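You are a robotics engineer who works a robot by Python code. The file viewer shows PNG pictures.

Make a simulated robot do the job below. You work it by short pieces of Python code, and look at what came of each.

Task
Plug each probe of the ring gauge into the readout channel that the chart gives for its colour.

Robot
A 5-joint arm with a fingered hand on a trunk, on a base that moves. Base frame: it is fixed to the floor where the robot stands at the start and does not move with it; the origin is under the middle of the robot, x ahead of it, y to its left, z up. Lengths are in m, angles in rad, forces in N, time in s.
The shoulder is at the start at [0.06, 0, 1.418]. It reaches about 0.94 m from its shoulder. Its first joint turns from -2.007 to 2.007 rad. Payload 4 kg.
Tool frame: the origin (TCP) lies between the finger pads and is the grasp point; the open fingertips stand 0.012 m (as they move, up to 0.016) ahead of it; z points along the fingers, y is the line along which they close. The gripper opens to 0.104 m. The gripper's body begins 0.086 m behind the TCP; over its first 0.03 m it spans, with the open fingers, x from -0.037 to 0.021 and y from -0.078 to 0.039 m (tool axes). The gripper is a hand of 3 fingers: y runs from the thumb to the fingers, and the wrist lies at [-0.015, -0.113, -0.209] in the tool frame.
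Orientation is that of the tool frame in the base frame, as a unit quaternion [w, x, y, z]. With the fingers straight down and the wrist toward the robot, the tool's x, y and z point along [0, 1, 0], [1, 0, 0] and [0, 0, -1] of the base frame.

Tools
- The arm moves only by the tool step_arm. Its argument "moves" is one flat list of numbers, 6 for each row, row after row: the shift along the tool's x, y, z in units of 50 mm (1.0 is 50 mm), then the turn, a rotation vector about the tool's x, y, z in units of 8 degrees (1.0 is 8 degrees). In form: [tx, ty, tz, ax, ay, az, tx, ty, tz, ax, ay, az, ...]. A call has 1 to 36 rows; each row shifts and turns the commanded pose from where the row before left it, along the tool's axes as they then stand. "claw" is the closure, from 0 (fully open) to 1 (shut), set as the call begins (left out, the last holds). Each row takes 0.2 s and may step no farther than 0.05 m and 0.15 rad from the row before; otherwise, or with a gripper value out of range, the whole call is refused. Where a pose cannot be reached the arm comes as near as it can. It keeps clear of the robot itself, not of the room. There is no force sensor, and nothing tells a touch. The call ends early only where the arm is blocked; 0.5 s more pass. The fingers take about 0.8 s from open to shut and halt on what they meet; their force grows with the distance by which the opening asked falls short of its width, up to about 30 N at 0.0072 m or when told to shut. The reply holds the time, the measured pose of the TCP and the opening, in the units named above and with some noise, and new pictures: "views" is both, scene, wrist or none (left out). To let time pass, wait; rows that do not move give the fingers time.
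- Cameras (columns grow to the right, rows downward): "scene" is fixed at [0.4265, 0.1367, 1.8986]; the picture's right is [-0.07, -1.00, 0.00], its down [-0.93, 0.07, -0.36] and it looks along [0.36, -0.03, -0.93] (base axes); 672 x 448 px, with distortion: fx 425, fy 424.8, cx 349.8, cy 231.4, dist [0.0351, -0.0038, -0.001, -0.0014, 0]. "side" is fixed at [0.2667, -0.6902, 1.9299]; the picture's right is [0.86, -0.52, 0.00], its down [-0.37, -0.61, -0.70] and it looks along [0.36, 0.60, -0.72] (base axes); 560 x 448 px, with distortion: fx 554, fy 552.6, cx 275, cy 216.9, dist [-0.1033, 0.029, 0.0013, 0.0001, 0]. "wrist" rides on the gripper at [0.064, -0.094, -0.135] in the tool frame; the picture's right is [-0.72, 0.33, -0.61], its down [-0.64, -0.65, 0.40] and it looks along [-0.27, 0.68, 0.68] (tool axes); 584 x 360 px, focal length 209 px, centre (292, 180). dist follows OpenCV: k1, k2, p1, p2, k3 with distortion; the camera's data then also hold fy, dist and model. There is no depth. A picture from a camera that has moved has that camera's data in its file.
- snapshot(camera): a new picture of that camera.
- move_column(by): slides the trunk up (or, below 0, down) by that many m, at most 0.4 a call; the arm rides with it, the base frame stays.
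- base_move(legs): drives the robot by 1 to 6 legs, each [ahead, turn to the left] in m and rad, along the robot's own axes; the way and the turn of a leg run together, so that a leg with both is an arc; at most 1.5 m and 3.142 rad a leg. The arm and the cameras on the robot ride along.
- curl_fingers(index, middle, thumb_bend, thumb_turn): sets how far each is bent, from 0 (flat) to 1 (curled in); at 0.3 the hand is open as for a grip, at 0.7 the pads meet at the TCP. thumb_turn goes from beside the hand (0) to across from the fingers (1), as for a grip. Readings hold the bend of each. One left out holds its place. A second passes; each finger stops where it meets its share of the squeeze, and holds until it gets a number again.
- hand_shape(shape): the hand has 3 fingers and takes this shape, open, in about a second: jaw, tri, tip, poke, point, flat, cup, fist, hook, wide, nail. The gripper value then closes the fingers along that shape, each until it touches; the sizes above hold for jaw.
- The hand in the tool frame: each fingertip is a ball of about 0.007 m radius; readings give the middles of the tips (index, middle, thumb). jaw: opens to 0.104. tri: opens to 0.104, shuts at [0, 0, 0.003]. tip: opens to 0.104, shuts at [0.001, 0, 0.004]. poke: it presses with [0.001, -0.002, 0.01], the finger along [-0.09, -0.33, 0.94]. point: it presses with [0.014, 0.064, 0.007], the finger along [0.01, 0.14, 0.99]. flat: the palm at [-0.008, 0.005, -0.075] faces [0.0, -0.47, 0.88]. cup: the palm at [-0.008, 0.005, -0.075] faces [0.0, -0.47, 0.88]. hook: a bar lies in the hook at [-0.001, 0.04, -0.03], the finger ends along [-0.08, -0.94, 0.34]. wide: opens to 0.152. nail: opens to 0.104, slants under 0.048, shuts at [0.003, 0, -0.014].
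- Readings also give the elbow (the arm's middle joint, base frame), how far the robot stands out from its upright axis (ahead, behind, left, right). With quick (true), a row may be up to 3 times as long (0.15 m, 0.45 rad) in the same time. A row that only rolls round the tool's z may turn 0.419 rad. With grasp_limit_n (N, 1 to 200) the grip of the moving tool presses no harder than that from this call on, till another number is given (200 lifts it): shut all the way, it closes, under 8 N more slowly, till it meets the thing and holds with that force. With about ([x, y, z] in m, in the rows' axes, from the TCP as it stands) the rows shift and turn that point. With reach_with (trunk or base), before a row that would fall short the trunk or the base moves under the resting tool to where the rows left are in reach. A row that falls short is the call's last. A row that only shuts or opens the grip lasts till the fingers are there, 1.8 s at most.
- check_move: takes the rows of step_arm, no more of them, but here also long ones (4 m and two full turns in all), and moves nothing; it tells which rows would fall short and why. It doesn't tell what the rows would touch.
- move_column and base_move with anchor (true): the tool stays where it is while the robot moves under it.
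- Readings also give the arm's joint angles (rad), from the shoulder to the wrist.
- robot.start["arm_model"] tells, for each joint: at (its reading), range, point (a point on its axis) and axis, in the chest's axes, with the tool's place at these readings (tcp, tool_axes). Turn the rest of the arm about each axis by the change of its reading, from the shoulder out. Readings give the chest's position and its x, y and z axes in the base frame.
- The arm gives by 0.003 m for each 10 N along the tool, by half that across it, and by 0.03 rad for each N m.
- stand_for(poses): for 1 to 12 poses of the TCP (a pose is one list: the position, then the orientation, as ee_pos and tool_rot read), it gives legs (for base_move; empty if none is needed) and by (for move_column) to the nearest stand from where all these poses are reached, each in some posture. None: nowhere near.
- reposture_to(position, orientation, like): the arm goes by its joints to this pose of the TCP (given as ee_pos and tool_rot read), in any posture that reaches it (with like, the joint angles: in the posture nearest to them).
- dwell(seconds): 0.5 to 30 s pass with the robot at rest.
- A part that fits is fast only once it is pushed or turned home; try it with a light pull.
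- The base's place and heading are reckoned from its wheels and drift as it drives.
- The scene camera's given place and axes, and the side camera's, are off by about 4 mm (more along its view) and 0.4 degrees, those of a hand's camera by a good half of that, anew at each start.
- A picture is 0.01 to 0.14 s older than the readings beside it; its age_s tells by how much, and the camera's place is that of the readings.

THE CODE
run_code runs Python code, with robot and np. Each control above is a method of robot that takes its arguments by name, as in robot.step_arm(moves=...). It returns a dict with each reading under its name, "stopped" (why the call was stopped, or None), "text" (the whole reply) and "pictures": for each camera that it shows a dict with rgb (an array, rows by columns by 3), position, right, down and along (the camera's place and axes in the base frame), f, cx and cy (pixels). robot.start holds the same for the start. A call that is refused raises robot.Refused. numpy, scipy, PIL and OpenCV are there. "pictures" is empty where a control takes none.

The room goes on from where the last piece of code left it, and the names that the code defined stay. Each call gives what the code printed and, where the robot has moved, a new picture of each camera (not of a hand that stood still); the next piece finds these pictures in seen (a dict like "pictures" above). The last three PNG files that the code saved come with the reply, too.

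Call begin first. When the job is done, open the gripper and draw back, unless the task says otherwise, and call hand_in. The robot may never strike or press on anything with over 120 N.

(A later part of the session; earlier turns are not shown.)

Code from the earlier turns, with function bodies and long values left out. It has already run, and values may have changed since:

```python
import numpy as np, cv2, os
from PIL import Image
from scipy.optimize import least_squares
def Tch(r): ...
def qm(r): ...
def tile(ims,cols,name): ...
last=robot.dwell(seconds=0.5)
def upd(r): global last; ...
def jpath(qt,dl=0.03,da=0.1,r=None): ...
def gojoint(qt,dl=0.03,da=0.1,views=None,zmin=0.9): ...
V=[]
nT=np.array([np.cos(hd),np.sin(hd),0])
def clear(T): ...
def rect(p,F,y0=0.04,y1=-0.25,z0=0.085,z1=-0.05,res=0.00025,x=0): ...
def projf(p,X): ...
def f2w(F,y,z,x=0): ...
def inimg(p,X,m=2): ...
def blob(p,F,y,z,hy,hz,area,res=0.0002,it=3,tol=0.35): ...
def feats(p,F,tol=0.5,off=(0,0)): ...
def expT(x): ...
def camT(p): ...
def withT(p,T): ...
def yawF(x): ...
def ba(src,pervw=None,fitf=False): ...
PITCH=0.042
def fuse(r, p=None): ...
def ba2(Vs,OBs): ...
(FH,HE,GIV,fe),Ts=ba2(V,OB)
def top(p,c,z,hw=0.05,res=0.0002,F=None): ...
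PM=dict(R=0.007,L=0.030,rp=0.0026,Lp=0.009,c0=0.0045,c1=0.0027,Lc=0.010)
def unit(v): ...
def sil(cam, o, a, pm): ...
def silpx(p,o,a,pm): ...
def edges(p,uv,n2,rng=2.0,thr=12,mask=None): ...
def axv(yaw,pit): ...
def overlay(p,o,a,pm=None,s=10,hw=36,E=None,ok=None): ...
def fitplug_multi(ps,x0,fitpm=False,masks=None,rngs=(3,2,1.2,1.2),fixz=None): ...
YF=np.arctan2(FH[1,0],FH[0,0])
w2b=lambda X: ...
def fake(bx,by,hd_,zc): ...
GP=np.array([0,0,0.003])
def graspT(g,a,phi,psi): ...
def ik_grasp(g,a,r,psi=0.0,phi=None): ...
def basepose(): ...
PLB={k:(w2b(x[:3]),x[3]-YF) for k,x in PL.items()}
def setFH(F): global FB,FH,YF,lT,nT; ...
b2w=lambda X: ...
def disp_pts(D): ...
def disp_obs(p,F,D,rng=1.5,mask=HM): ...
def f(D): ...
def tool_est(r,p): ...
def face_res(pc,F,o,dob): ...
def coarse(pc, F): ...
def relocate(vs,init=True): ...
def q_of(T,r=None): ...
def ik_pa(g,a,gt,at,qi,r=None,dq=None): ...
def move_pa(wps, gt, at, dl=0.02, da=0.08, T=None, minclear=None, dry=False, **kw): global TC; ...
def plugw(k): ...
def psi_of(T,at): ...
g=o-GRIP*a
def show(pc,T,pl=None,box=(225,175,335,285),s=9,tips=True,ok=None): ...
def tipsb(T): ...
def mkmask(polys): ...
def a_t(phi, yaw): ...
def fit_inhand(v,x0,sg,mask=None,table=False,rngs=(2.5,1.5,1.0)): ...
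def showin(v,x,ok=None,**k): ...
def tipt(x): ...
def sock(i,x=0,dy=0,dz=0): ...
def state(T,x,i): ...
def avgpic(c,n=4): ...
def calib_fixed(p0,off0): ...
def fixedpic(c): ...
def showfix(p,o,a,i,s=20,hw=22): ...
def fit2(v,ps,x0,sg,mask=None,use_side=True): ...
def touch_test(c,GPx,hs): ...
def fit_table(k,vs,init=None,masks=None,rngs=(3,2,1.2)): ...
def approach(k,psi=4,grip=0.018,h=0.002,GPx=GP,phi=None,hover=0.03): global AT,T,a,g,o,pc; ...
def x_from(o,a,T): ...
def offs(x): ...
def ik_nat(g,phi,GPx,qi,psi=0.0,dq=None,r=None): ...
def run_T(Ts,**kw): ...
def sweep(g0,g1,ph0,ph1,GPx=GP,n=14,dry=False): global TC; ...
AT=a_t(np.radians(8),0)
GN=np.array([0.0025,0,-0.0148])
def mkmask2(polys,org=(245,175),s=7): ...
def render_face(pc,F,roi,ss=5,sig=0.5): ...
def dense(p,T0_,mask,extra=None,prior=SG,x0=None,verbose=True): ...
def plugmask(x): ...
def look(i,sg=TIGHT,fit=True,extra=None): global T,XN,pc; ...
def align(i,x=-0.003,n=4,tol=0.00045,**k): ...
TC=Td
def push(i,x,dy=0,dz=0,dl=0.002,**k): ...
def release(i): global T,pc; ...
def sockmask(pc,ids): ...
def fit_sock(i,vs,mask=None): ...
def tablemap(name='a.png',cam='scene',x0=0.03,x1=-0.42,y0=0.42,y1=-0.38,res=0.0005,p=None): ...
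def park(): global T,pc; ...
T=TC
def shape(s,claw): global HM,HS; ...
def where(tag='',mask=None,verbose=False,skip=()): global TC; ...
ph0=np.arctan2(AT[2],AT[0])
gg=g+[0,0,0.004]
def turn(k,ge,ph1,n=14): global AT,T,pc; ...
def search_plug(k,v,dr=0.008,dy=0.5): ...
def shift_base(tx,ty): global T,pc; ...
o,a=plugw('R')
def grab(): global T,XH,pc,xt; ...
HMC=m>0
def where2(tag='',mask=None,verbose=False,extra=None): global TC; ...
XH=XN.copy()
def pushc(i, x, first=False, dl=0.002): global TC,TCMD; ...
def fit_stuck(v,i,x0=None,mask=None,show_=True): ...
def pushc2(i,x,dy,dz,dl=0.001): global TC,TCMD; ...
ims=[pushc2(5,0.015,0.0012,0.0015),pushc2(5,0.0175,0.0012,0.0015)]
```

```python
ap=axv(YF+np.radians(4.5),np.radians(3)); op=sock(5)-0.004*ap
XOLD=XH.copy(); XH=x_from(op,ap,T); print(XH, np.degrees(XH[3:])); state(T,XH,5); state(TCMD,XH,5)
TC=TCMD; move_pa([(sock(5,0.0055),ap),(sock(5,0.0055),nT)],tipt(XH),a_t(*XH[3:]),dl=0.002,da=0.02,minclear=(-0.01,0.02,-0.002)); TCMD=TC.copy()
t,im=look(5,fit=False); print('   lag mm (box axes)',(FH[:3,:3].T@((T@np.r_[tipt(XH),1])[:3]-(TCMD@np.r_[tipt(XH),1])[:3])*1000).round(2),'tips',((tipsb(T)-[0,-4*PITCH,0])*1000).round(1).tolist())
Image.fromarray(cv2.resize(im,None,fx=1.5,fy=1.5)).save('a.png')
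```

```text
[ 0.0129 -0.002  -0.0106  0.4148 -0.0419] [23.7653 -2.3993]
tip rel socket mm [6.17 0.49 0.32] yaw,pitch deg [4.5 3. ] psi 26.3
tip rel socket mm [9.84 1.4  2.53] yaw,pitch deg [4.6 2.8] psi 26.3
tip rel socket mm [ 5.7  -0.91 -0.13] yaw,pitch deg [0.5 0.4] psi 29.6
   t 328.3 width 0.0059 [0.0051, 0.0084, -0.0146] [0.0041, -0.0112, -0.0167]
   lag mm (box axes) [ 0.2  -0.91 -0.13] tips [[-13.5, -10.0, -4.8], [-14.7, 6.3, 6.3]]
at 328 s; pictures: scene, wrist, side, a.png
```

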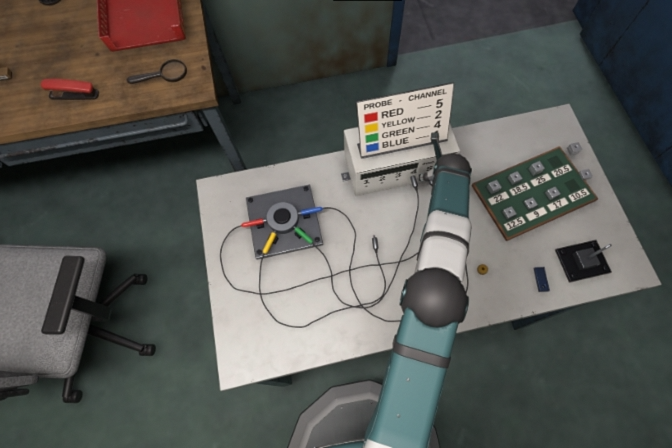

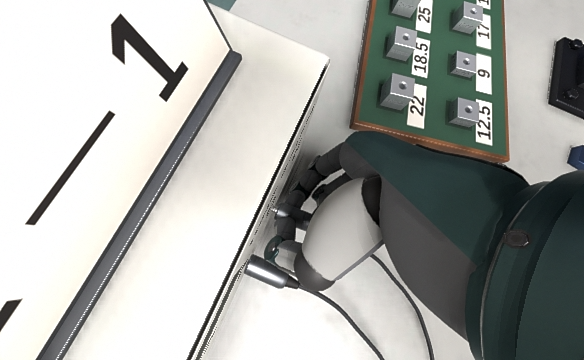

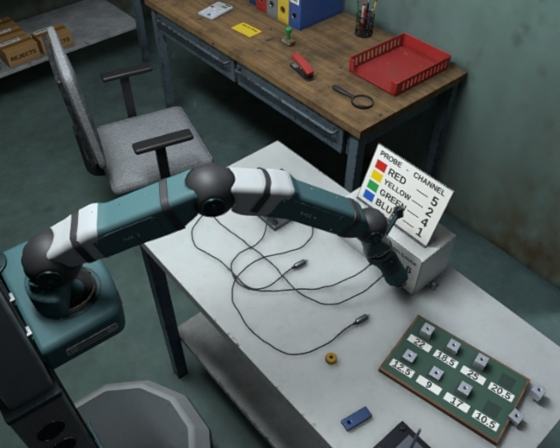

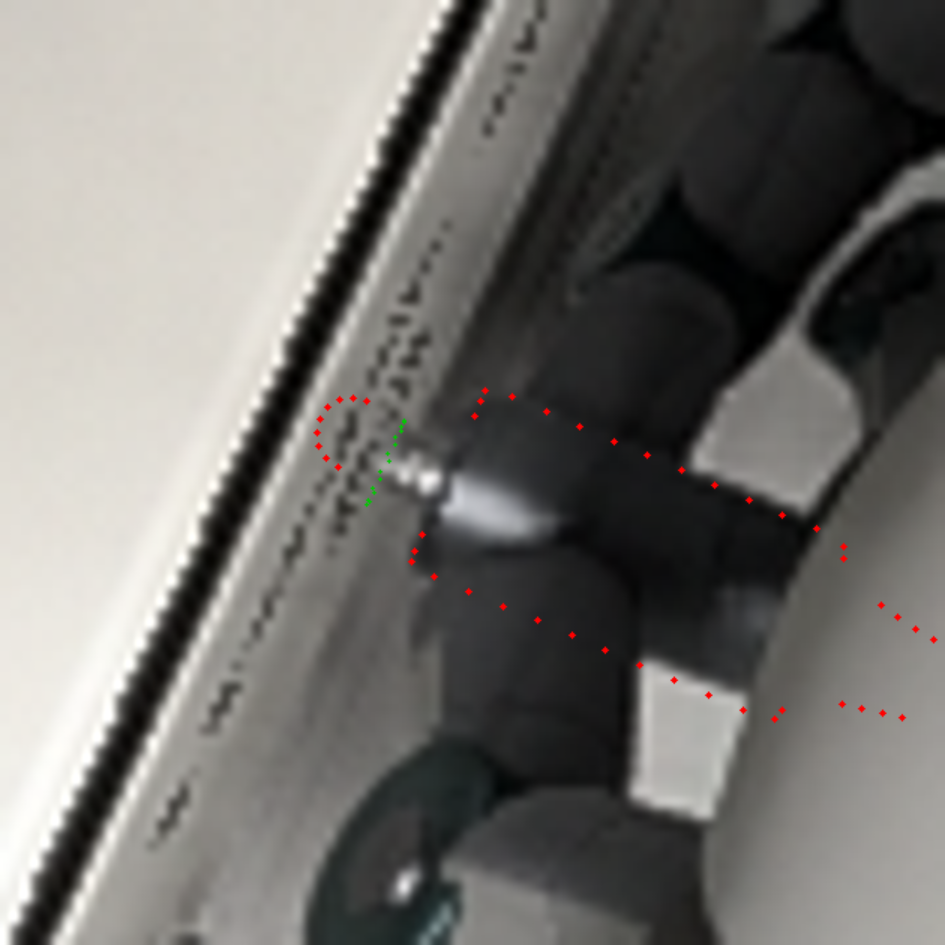

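```python
def pushc3(i,x,dy=0,dz=0,dl=0.0012,a=None):
    global TCMD,TC
    TC=TCMD; move_pa([(sock(i,x,dy,dz),nT if a is None else a)],tipt(XH),a_t(*XH[3:]),dl=dl,da=0.02,minclear=(-0.012,0.015,-0.002)); TCMD=TC.copy()
    t,im=look(i,fit=False); print('   lag mm (box axes)',(FH[:3,:3].T@((T@np.r_[tipt(XH),1])[:3]-(TCMD@np.r_[tipt(XH),1])[:3])*1000).round(2),'tips',((tipsb(T)-[0,-(i-1)*PITCH,0])*1000).round(1).tolist(),'clear',clear(T))
    return im
ims=[pushc3(5,0.0095,0.0005),pushc3(5,0.0125,0.0005)]; tile(ims,2,'a.png')
```

```text
tip rel socket mm [ 6.95 -0.09 -0.97] yaw,pitch deg [0.2 0.4] psi 29.9
   t 329.7 width 0.0064 [0.0051, 0.0084, -0.0146] [0.0025, -0.0117, -0.0158]
   lag mm (box axes) [-2.55 -0.59 -0.97] tips [[-12.3, -9.1, -5.6], [-14.5, 8.4, 4.5]] clear (np.float64(0.003), np.float64(0.029), np.float64(0.028))
tip rel socket mm [ 9.91  1.1  -0.49] yaw,pitch deg [0.2 0.5] psi 29.8
   t 330.9 width 0.0065 [0.0051, 0.0084, -0.0146] [0.004, -0.0124, -0.0158]
   lag mm (box axes) [-2.59  0.6  -0.49] tips [[-9.4, -7.9, -5.2], [-10.1, 9.9, 5.7]] clear (np.float64(-0.0), np.float64(0.026), np.float64(0.028))
at 331 s; pictures: scene, wrist, side, a.png
```

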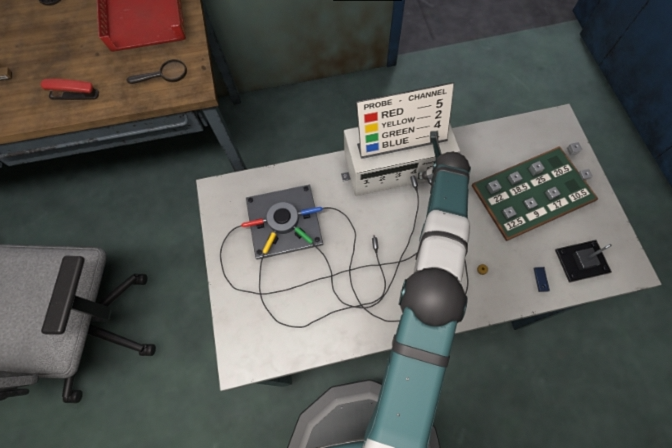

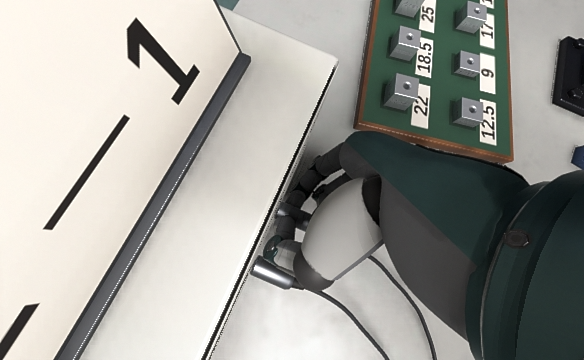

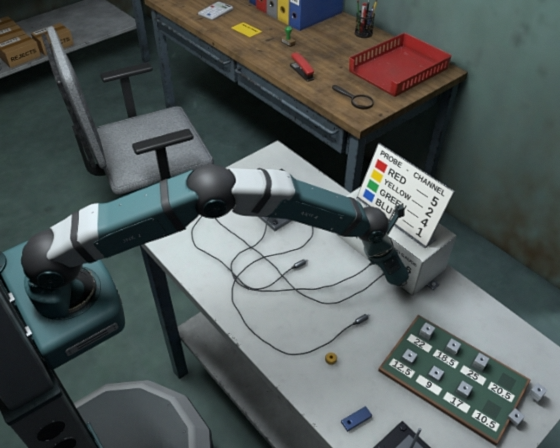

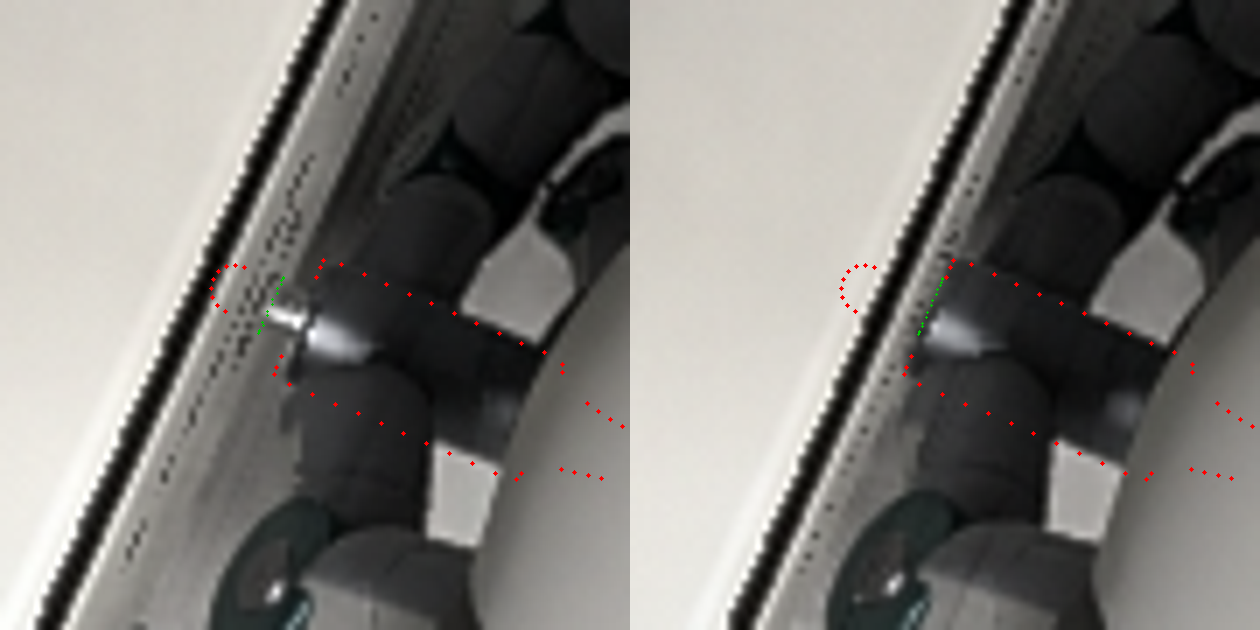

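```python
ims=[pushc3(5,0.0135,0.0003)]
ims.append(pushc3(5,0.0098,0.0))
upd(robot.step_arm(moves=[0]*6,claw=1.0,grasp_limit_n=4))
ims.append(pushc3(5,0.0055,0.0))
tile(ims,3,'a.png')
```

```text
tip rel socket mm [10.53  1.02 -1.24] yaw,pitch deg [0.2 0.4] psi 29.8
   t 331.9 width 0.0065 [0.0049, 0.0082, -0.0146] [0.004, -0.0124, -0.0158]
   lag mm (box axes) [-2.97  0.72 -1.24] tips [[-8.9, -7.8, -5.9], [-9.5, 9.8, 5.0]] clear (np.float64(-0.001), np.float64(0.026), np.float64(0.027))
tip rel socket mm [9.63 1.05 0.01] yaw,pitch deg [0.2 0.5] psi 29.7
   t 333.3 width 0.0064 [0.005, 0.0078, -0.0136] [0.0049, -0.0117, -0.0159]
   lag mm (box axes) [-0.17  1.05  0.01] tips [[-9.3, -7.0, -5.2], [-9.7, 8.9, 6.3]] clear (np.float64(0.0), np.float64(0.027), np.float64(0.029))
tip rel socket mm [ 8.17  0.45 -0.38] yaw,pitch deg [0.1 0.5] psi 29.8
   t 335.4 width 0.0068 [0.0029, 0.0087, -0.0145] [0.0045, -0.0127, -0.0146]
   lag mm (box axes) [ 2.67  0.45 -0.38] tips [[-13.1, -8.2, -6.1], [-10.9, 9.9, 5.2]] clear (np.float64(0.002), np.float64(0.028), np.float64(0.028))
at 335 s; pictures: scene, wrist, side, a.png
```

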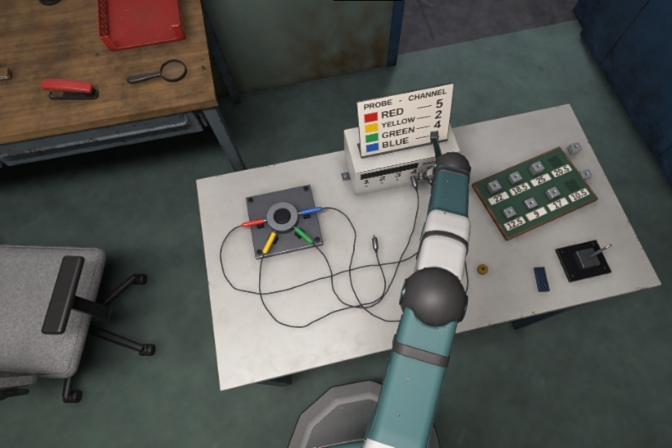

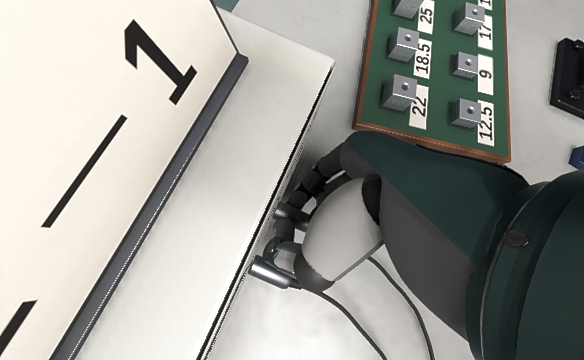

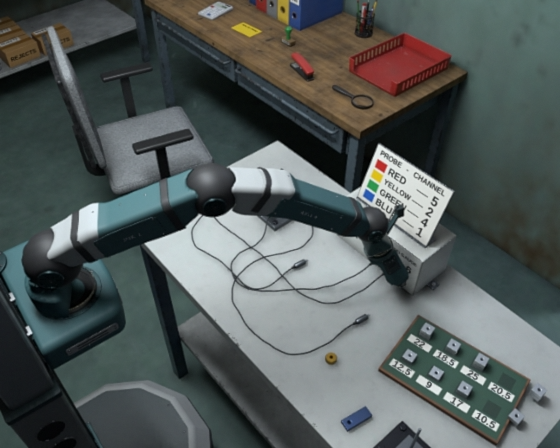

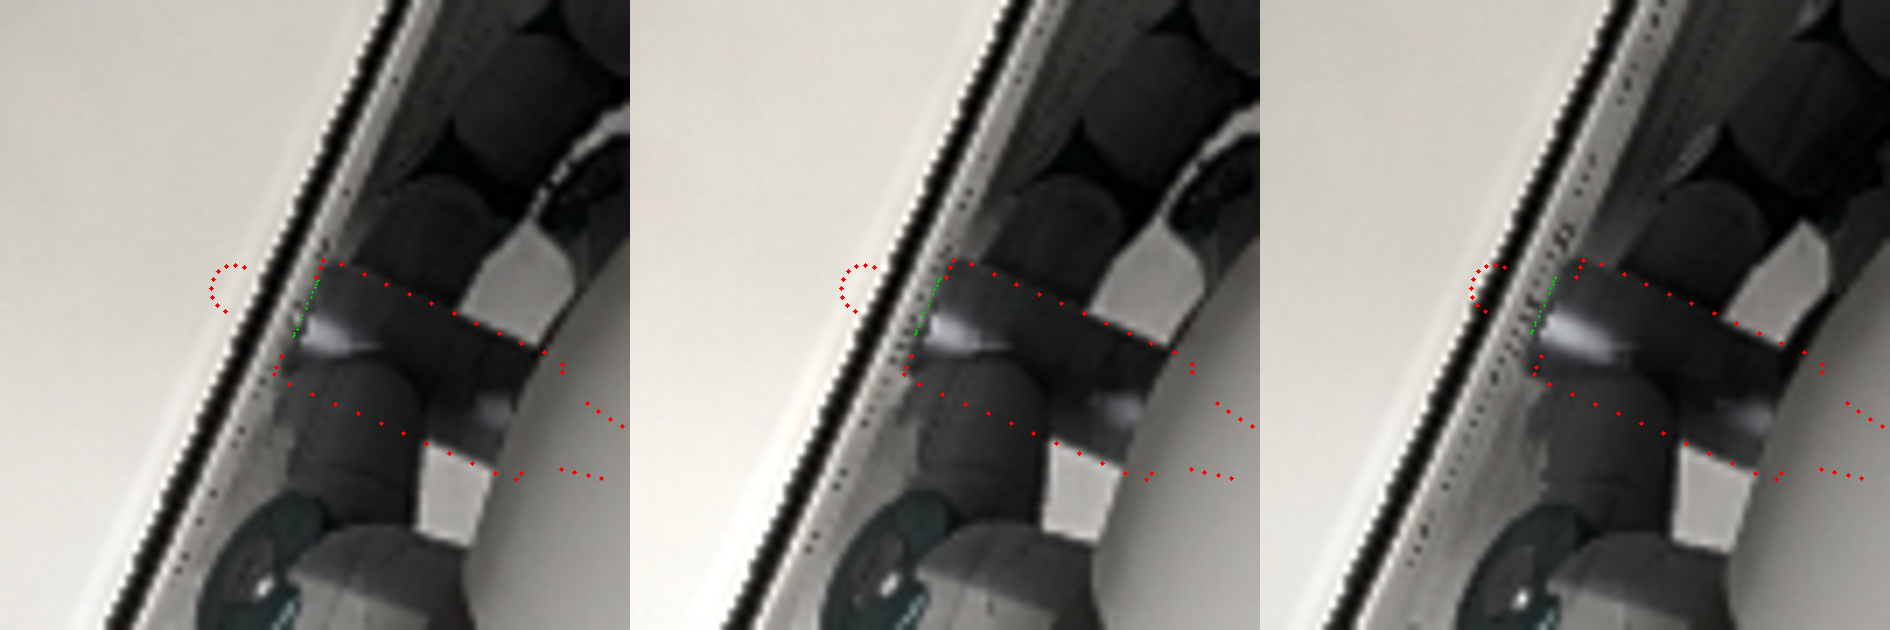

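```python
TC=TCMD; release(5); IN=[4,5]
T,pc=where('after',verbose=True); vs=[V[-1]]
move_pa([(b2w([-0.09,-0.19,0.035]),nT)],GN,a_t(np.radians(42),0),dl=0.012,minclear=(0.01,0.02,0.01)); upd(robot.dwell(seconds=0.5))
T,pc=where('after',verbose=True); vs.append(V[-1])
move_pa([(b2w([-0.11,-0.2,0.03]),axv(YF+np.radians(25),0))],GN,a_t(np.radians(25),0),dl=0.012,minclear=(0.01,0.02,0.01)); upd(robot.dwell(seconds=0.5))
T,pc=where('after',verbose=True); vs.append(V[-1]); ims=[]
for i in IN:
    x=fit_sock(i,vs); ims+=[overlay(v['pc'],x[:3],axv(*x[3:]),s=7,hw=40) for v in vs]
tile(ims,3,'a.png')
```

```text
0.0297 [[0.002, 0.0222, -0.0144], [-0.0093, -0.0034, -0.0458], [0.0015, -0.0231, -0.0152]]
dense n 3803 rms 0.075 corr [ 0.0007  0.0001 -0.0007  0.     -0.0008  0.0024]
dense n 4678 rms 0.061 corr [ 0.0007  0.0004 -0.0007 -0.0002 -0.0003  0.0024]
dense n 5432 rms 0.066 corr [ 0.0003  0.0001 -0.001  -0.001   0.0003  0.0029]
socket 4 plug front mm [-0.67  0.15 -0.64] yaw,pitch [-0.6  2.4] n 119
socket 5 plug front mm [-0.58 -0.02 -0.98] yaw,pitch [-0.5  2.7] n 119
at 345 s; pictures: scene, wrist, side, a.png
```

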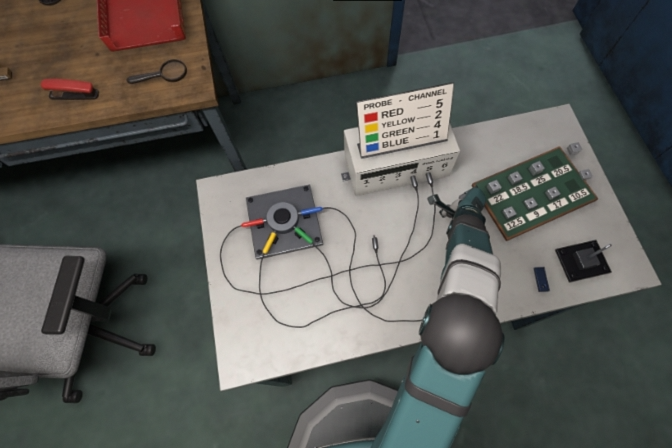

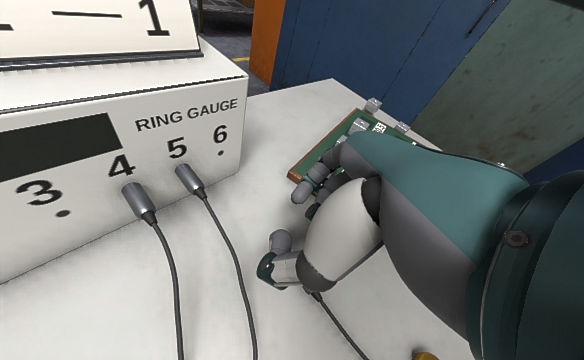

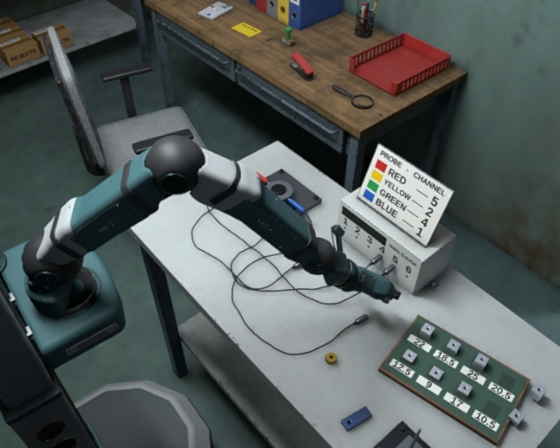

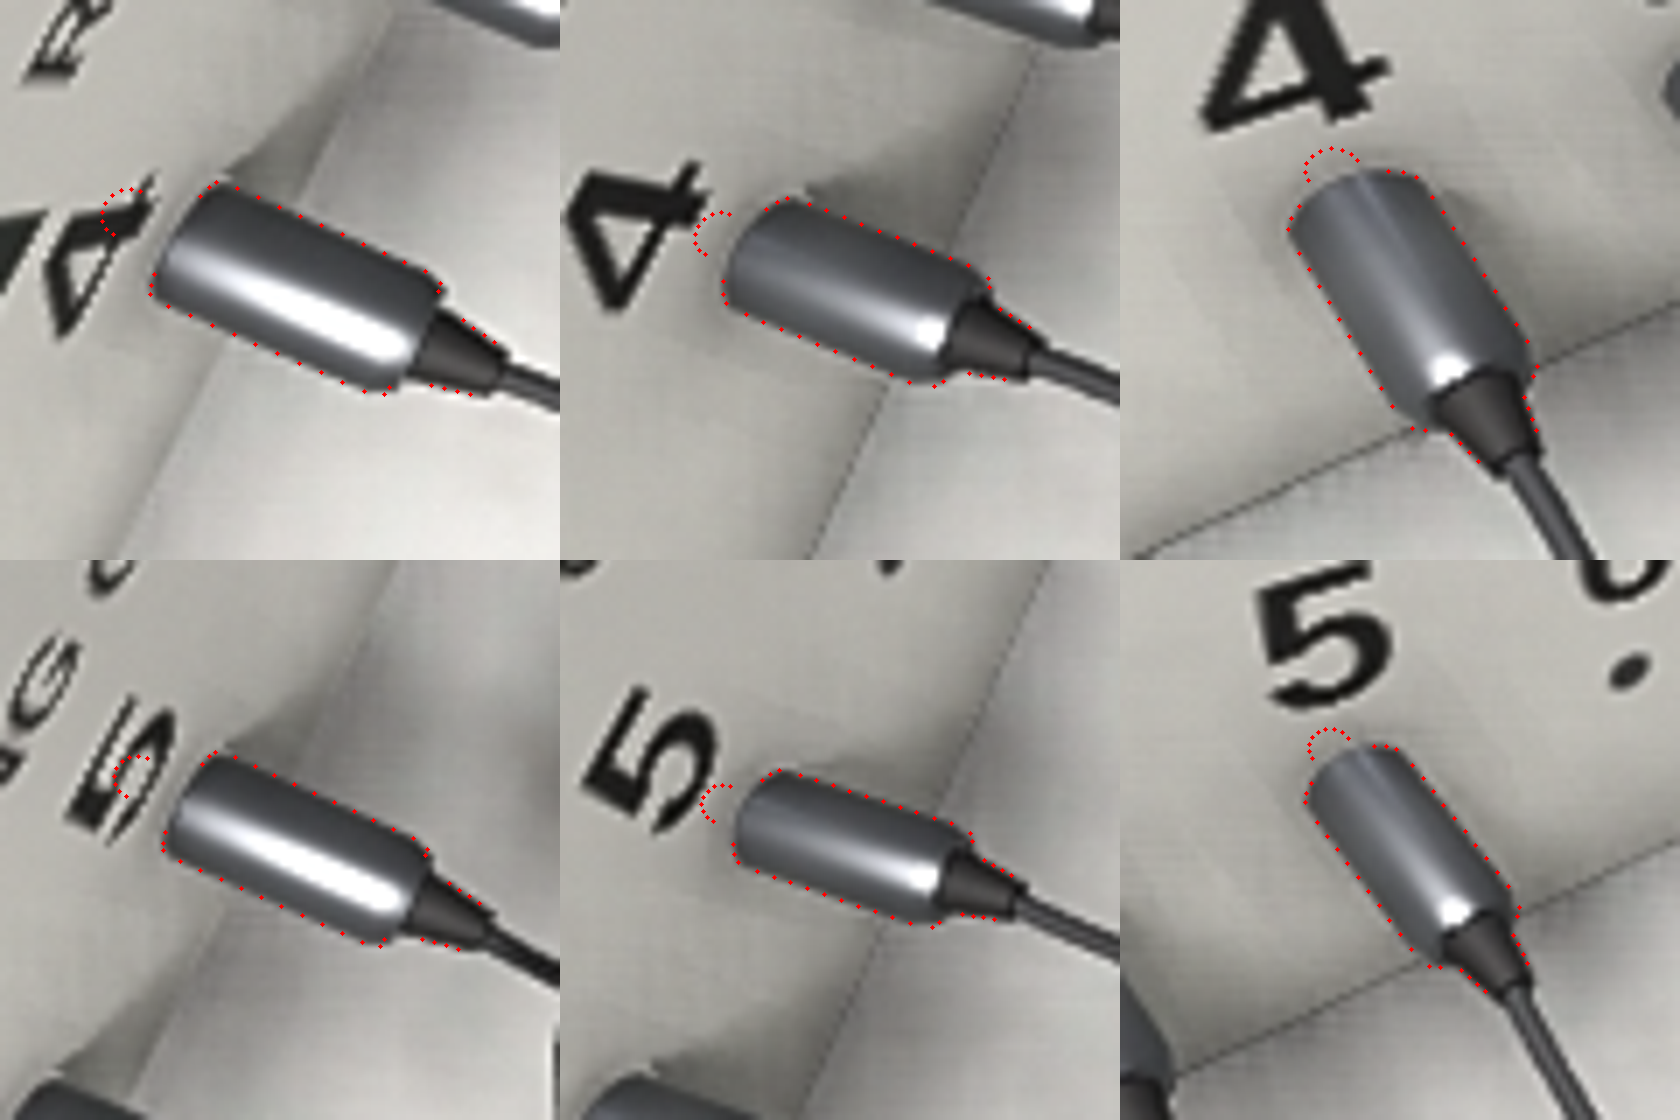

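```python
shift_base(-0.724,0.37)
qup=qm(last).copy()
T=TC; g1=T[:3,:3]@GN+T[:3,3]; move_pa([(g1+[0,0,0.05]-0.08*nT,nT)],GN,a_t(np.radians(45),0),dl=0.03); qup=qm(last).copy()
q=qup.copy(); q[0]=1.4; print(min(t[2,3] for t in jpath(q))); gojoint(q); upd(robot.dwell(seconds=0.5)); tablemap(); gojoint(qup)
```

```text
carry pose [-0.1632 -0.1528  0.1919]
None (np.float64(-0.8021074828748204), np.float64(0.37959718646127355), np.float64(-0.005273015629485345))
[ 0.7642  0.8024  1.5639 -0.1296  1.1095] 7.99871406791009e-09 [0.192 0.225 0.123]
relocate: n [10] rms 0.5 shift [-0.006   0.0017  0.0031]
(np.float64(-0.7953098568250564), np.float64(0.379528107308812), np.float64(-0.008272076939008305))
relocate: n [10] rms 0.63 shift [0.0006 0.0012 0.0015]
(np.float64(-0.7237640777737663), np.float64(0.37947487632007415), np.float64(-0.008110574992698849))
dense n 4712 rms 0.059 corr [ 0.0003  0.     -0.0001  0.0006 -0.0014  0.0013]
1.0127077771569433
at 368 s; pictures: scene, wrist, side, a.png
```

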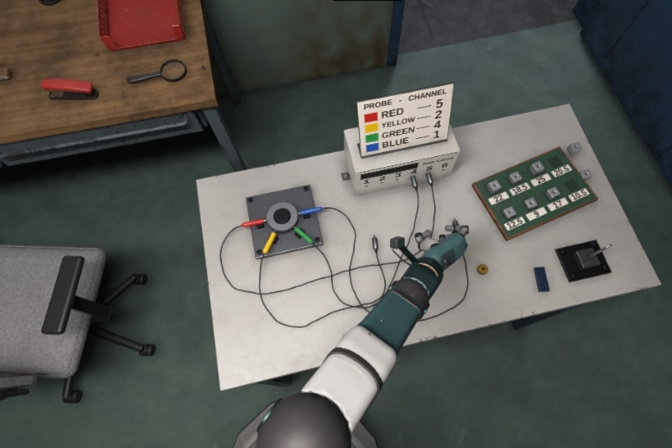

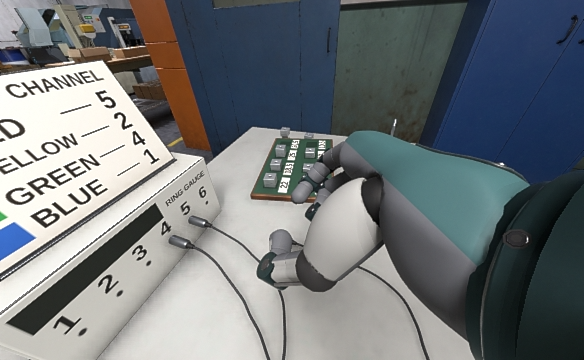

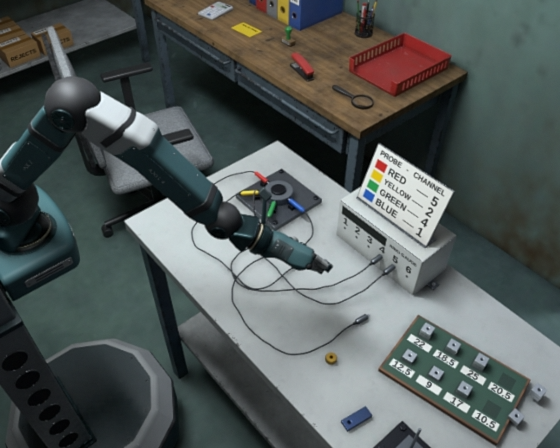

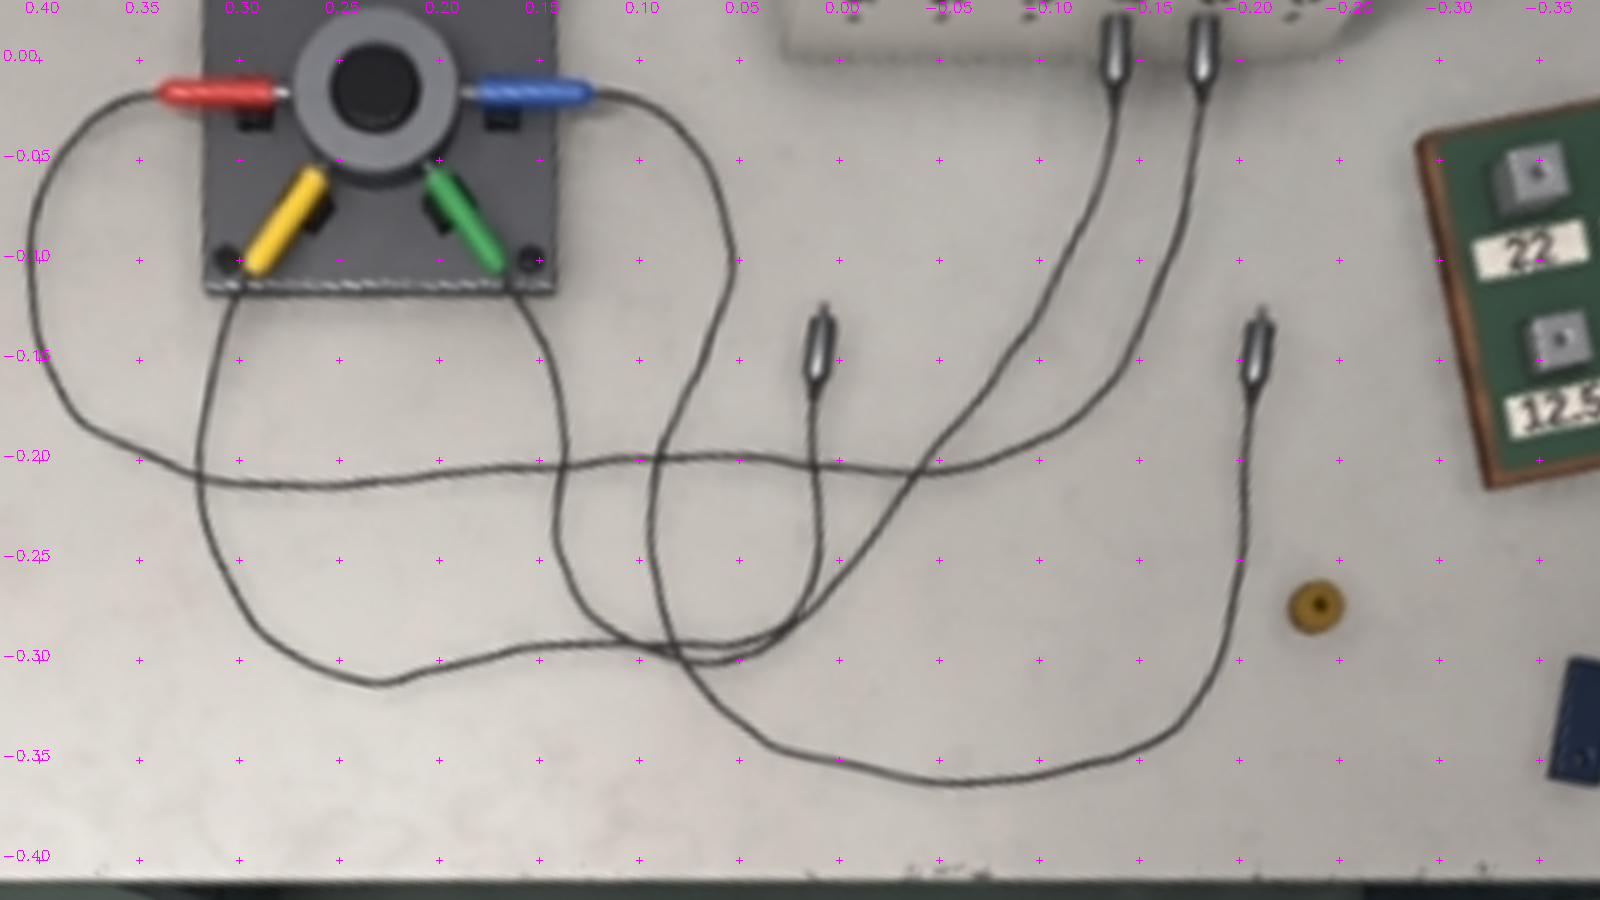

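```python
shape('tip',0.70)
def approach_turn(k,phi_max=52,grip=0.015,h=0.0045):
    global AT,g,o,a,T,pc
    o,a=plugw(k); g=o-grip*a
    q,ph,e=ik_grasp(g,a,last); ah=a
    if e>1e-4 or ph>np.radians(phi_max):
        ph=np.radians(phi_max); q,yw,e=ik_nat(g,ph,GP,qm(last)); ah=axv(yw,0); print('hand yaw',np.degrees(yw-YF).round(1),'plug yaw',np.degrees(PLB[k][1]).round(1),e)
    AT=a_t(ph,0); print('phi',np.degrees(ph).round(1))
    T,pc=where(); g0=T[:3,:3]@GP+T[:3,3]; zt=max(g0[2],g[2]+0.05)
    move_pa([(np.r_[g[:2],zt],ah),(g+[0,0,0.014],ah)],GP,AT,dl=0.015,minclear=(0.01,0.02,0.003)); upd(robot.dwell(seconds=0.5))
    T,pc=where(); move_pa([(g+[0,0,h],ah)],GP,AT,dl=0.005); upd(robot.dwell(seconds=0.5))
    T,pc=where(); print('psi',psi_of(T,AT).round(1),'tips rel grip',((tipsb(T)-w2b(g))*1000).round(1).tolist(),last['fingertips'])
    return show(pc,T,(o,a))
Image.fromarray(approach_turn('Y')).save('a.png')
```

```text
tip 0.0283 [[0.0001, 0.0217, 0.0037], [-0.0097, -0.0037, -0.0473], [0.0004, -0.0239, 0.003]]
hand yaw 4.7 plug yaw -7.0 4.371503159461554e-14
phi 52.0
psi -0.2 tips rel grip [[2.0, -21.1, 4.4], [-2.2, 24.3, 4.9]] [[0.0001, 0.0217, 0.0037], [-0.0097, -0.0037, -0.0473], [0.0004, -0.0239, 0.003]]
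at 378 s; pictures: scene, wrist, side, a.png
```

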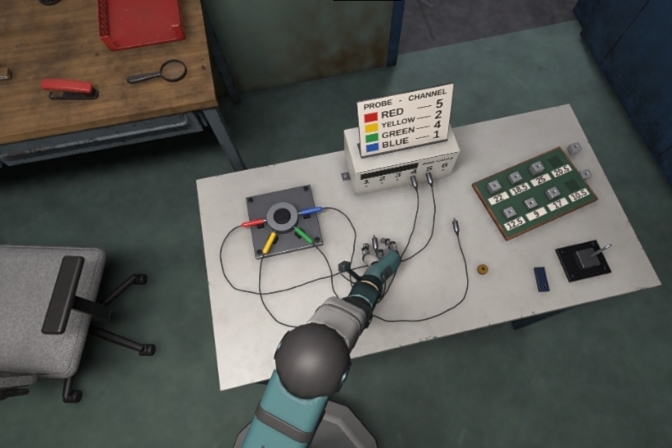

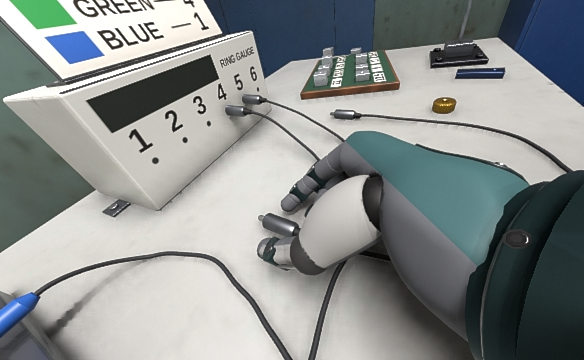

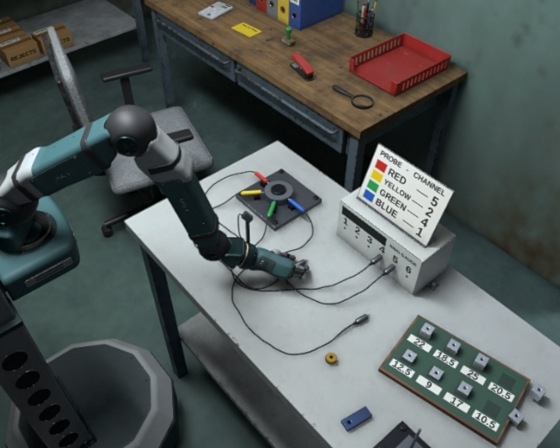

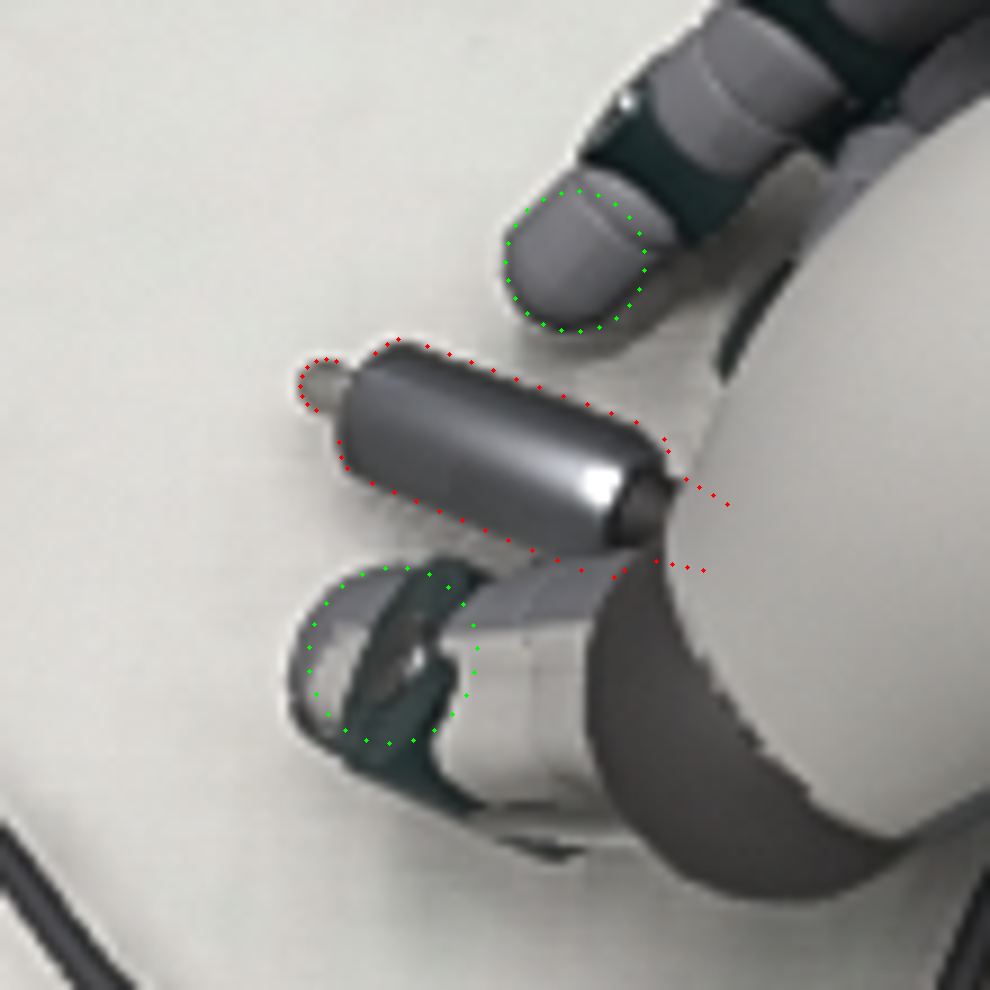

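```python
def turn2(k,stages):
    global T,pc,AT
    ph0=np.arctan2(AT[2],AT[0]); gg=g+[0,0,0.004]
    upd(robot.step_arm(moves=[0]*6,claw=1.0,grasp_limit_n=3)); print(last['gripper_width'],last['fingertips'])
    T,pc=where('close'); ims=[show(pc,T,(o,a),s=6)]
    for (x_,y_),ph1,n in stages:
        ge=b2w([x_,y_,-0.0395]); yw=sweep(gg,ge,ph0,np.radians(ph1),n=n); gg=ge; ph0=np.radians(ph1)
    upd(robot.dwell(seconds=0.5)); print(last['gripper_width'],last['fingertips'])
    T,pc=where('swept'); a_=axv(yw,0); ims.append(show(pc,T,(ge-[0,0,0.004]+0.015*a_,a_),s=6))
    upd(robot.step_arm(moves=[0]*12,claw=0.7,grasp_limit_n=200)); upd(robot.dwell(seconds=0.5))
    T,pc=where('open'); v1=V[-1]; AT=a_t(ph0,0)
    g1=T[:3,:3]@GP+T[:3,3]; move_pa([(g1+[0,0,0.018],T[:3,:3]@AT)],GP,AT); upd(robot.dwell(seconds=0.5)); T,pc=where('open')
    PLB[k]=(w2b(ge-[0,0,0.004]+0.013*a_),yw-YF-0.2)
    search_plug(k,v1)
    ims.append(fit_table(k,[V[-1],v1],rngs=(2.5,2,1.2))); return ims
tile(turn2('Y',[((-0.135,-0.04),12,16),((-0.12,-0.028),2,6)]),3,'a.png')
```

```text
0.0023 [[-0.0001, 0.0097, 0.0051], [-0.0094, -0.0038, -0.0511], [-0.0001, -0.012, 0.0038]]
end yaw 33.9 q [0.7013 0.9222 1.5225 0.0229 0.3394] clear [0.106 0.153 0.002]
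end yaw 49.1 q [0.66   0.943  1.4514 0.101  0.0578] clear [0.078 0.123 0.002]
0.0044 [[0.0009, 0.011, 0.0051], [-0.0093, -0.0041, -0.0535], [0.0004, -0.0118, 0.0028]]
Y [-112.3  -18.1  -43.5] 5.2 err 0.18 31
at 388 s; pictures: scene, wrist, side, a.png
```

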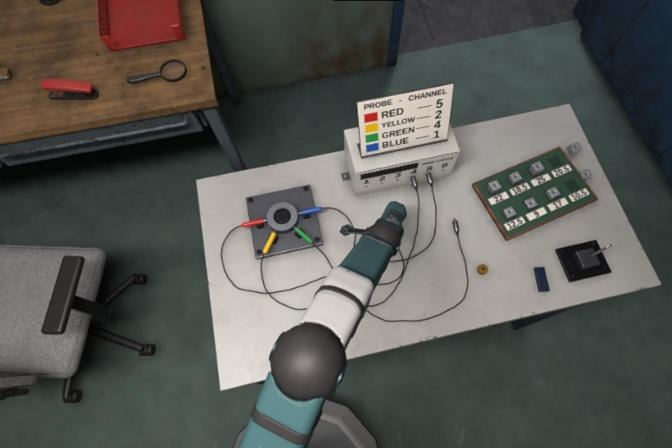

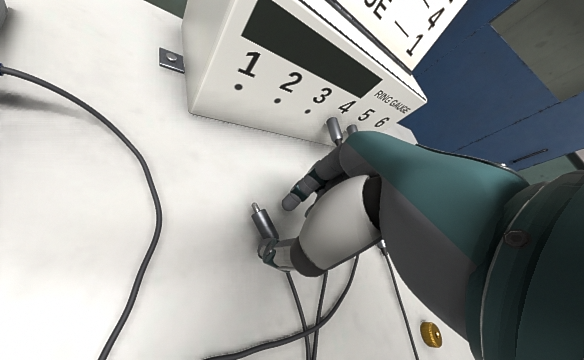

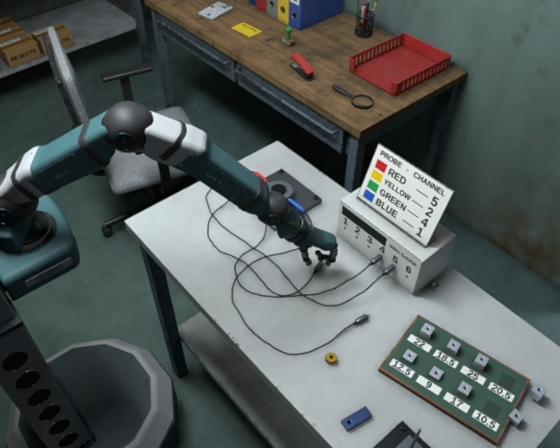

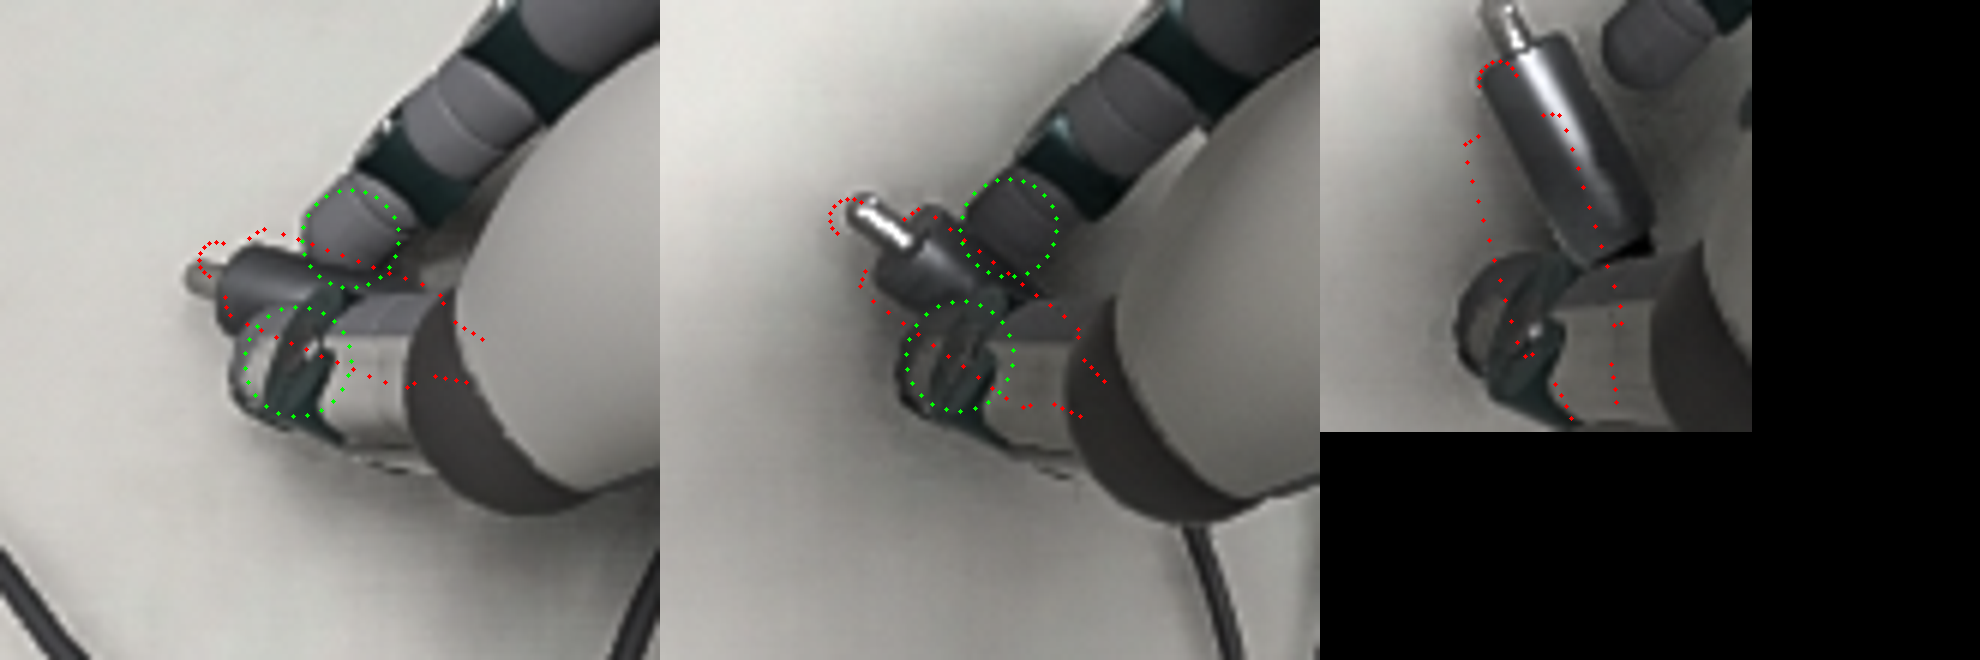

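```python
PLB['Y']=(np.array([-0.101,-0.024,-0.0435]),np.radians(20)); search_plug('Y',V[-2]); imy=fit_table('Y',V[-2:],rngs=(2.5,2,1.2))
T=TC; g1=T[:3,:3]@GP+T[:3,3]; move_pa([(g1+[0,0,0.06],T[:3,:3]@AT)],GP,AT)
im=approach_turn('B'); tile([imy,im],2,'a.png')
ph0=np.arctan2(AT[2],AT[0]); gg=g+[0,0,0.004]
sweep(gg,b2w([-0.185,-0.215,-0.0395]),ph0,np.radians(10),dry=True)
```

```text
Y [-101.3  -22.1  -43.5] 18.5 err 0.1 71
phi 51.7
Traceback (most recent call last):
  File "code70", line 4, in <module>
    im=approach_turn('B'); tile([imy,im],2,'a.png')
  File "code68", line 11, in approach_turn
    move_pa([(np.r_[g[:2],zt],ah),(g+[0,0,0.014],ah)],GP,AT,dl=0.015,minclear=(0.01,0.02,0.003)); upd(robot.dwell(seconds=0.5))
    ~~~~~~~^^^^^^^^^^^^^^^^^^^^^^^^^^^^^^^^^^^^^^^^^^^^^^^^^^^^^^^^^^^^^^^^^^^^^^^^^^^^^^^^^^^^^
  File "code20", line 38, in move_pa
    if minclear is not None: assert (c>=np.array(minclear)).all(),c
                                    ~~~~~~~~~~~~~~~~~~~~~~~~~~~^^
AssertionError: [ 0.078  0.114 -0.135]
at 389 s; pictures: scene, wrist, side
```

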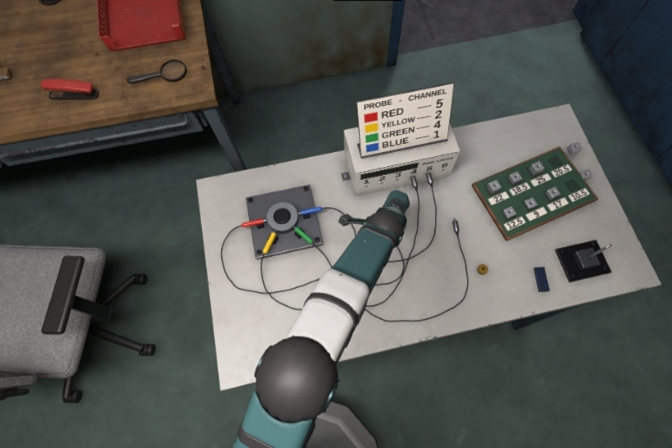

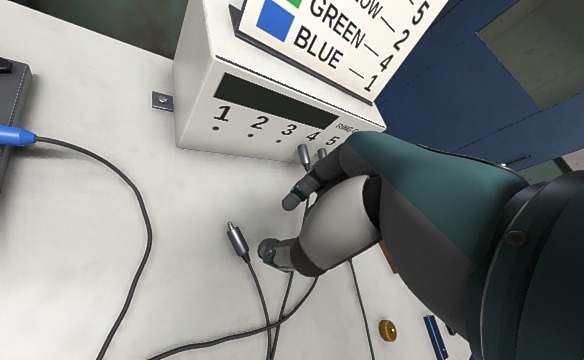

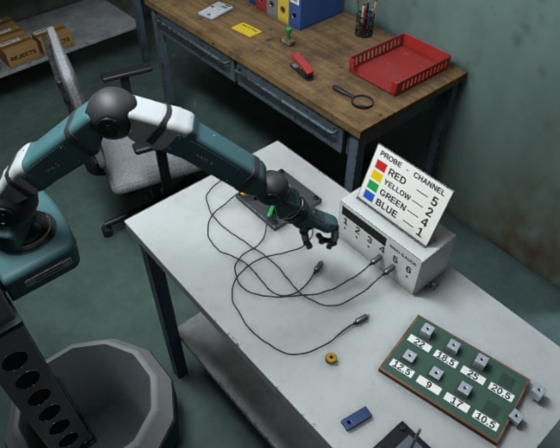

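```python
def goto_above(k,GPx,hgt=0.07,phi_max=52):
    global T,pc
    o,a=plugw(k); g=o-0.016*a+[0,0,hgt]
    q,ph,e=ik_grasp(g,a,last)
    if e>1e-4 or ph>np.radians(phi_max): q,yw,e=ik_nat(g,np.radians(phi_max),GP,q)
    Ts=jpath(q); c=np.array([clear(t) for t in Ts]).min(0); print(q,e,c); assert c[0]>0.02 and c[1]>0.03 and c[2]>0.035
    gojoint(q,zmin=0.88); upd(robot.dwell(seconds=0.5)); T,pc=where()
goto_above('B',GP)
im=approach_turn('B'); tile([imy,im],2,'a.png')
ph0=np.arctan2(AT[2],AT[0]); gg=g+[0,0,0.004]
sweep(gg,b2w([-0.185,-0.21,-0.0395]),ph0,np.radians(10),dry=True)
```

```text
[ 0.8932  1.0154  1.3911 -0.3168  1.1256] 3.068170165629977e-11 [0.078 0.114 0.064]
phi 51.7
psi -0.1 tips rel grip [[-3.6, -22.3, 4.1], [1.5, 24.5, 4.1]] [[0.0003, 0.0227, 0.004], [-0.0093, -0.0038, -0.0471], [-0.0005, -0.0244, 0.0029]]
end yaw 24.2 q [0.9131 1.1523 1.0339 0.2896 0.2851] clear [0.138 0.19  0.002]
at 396 s; pictures: scene, wrist, side, a.png
```

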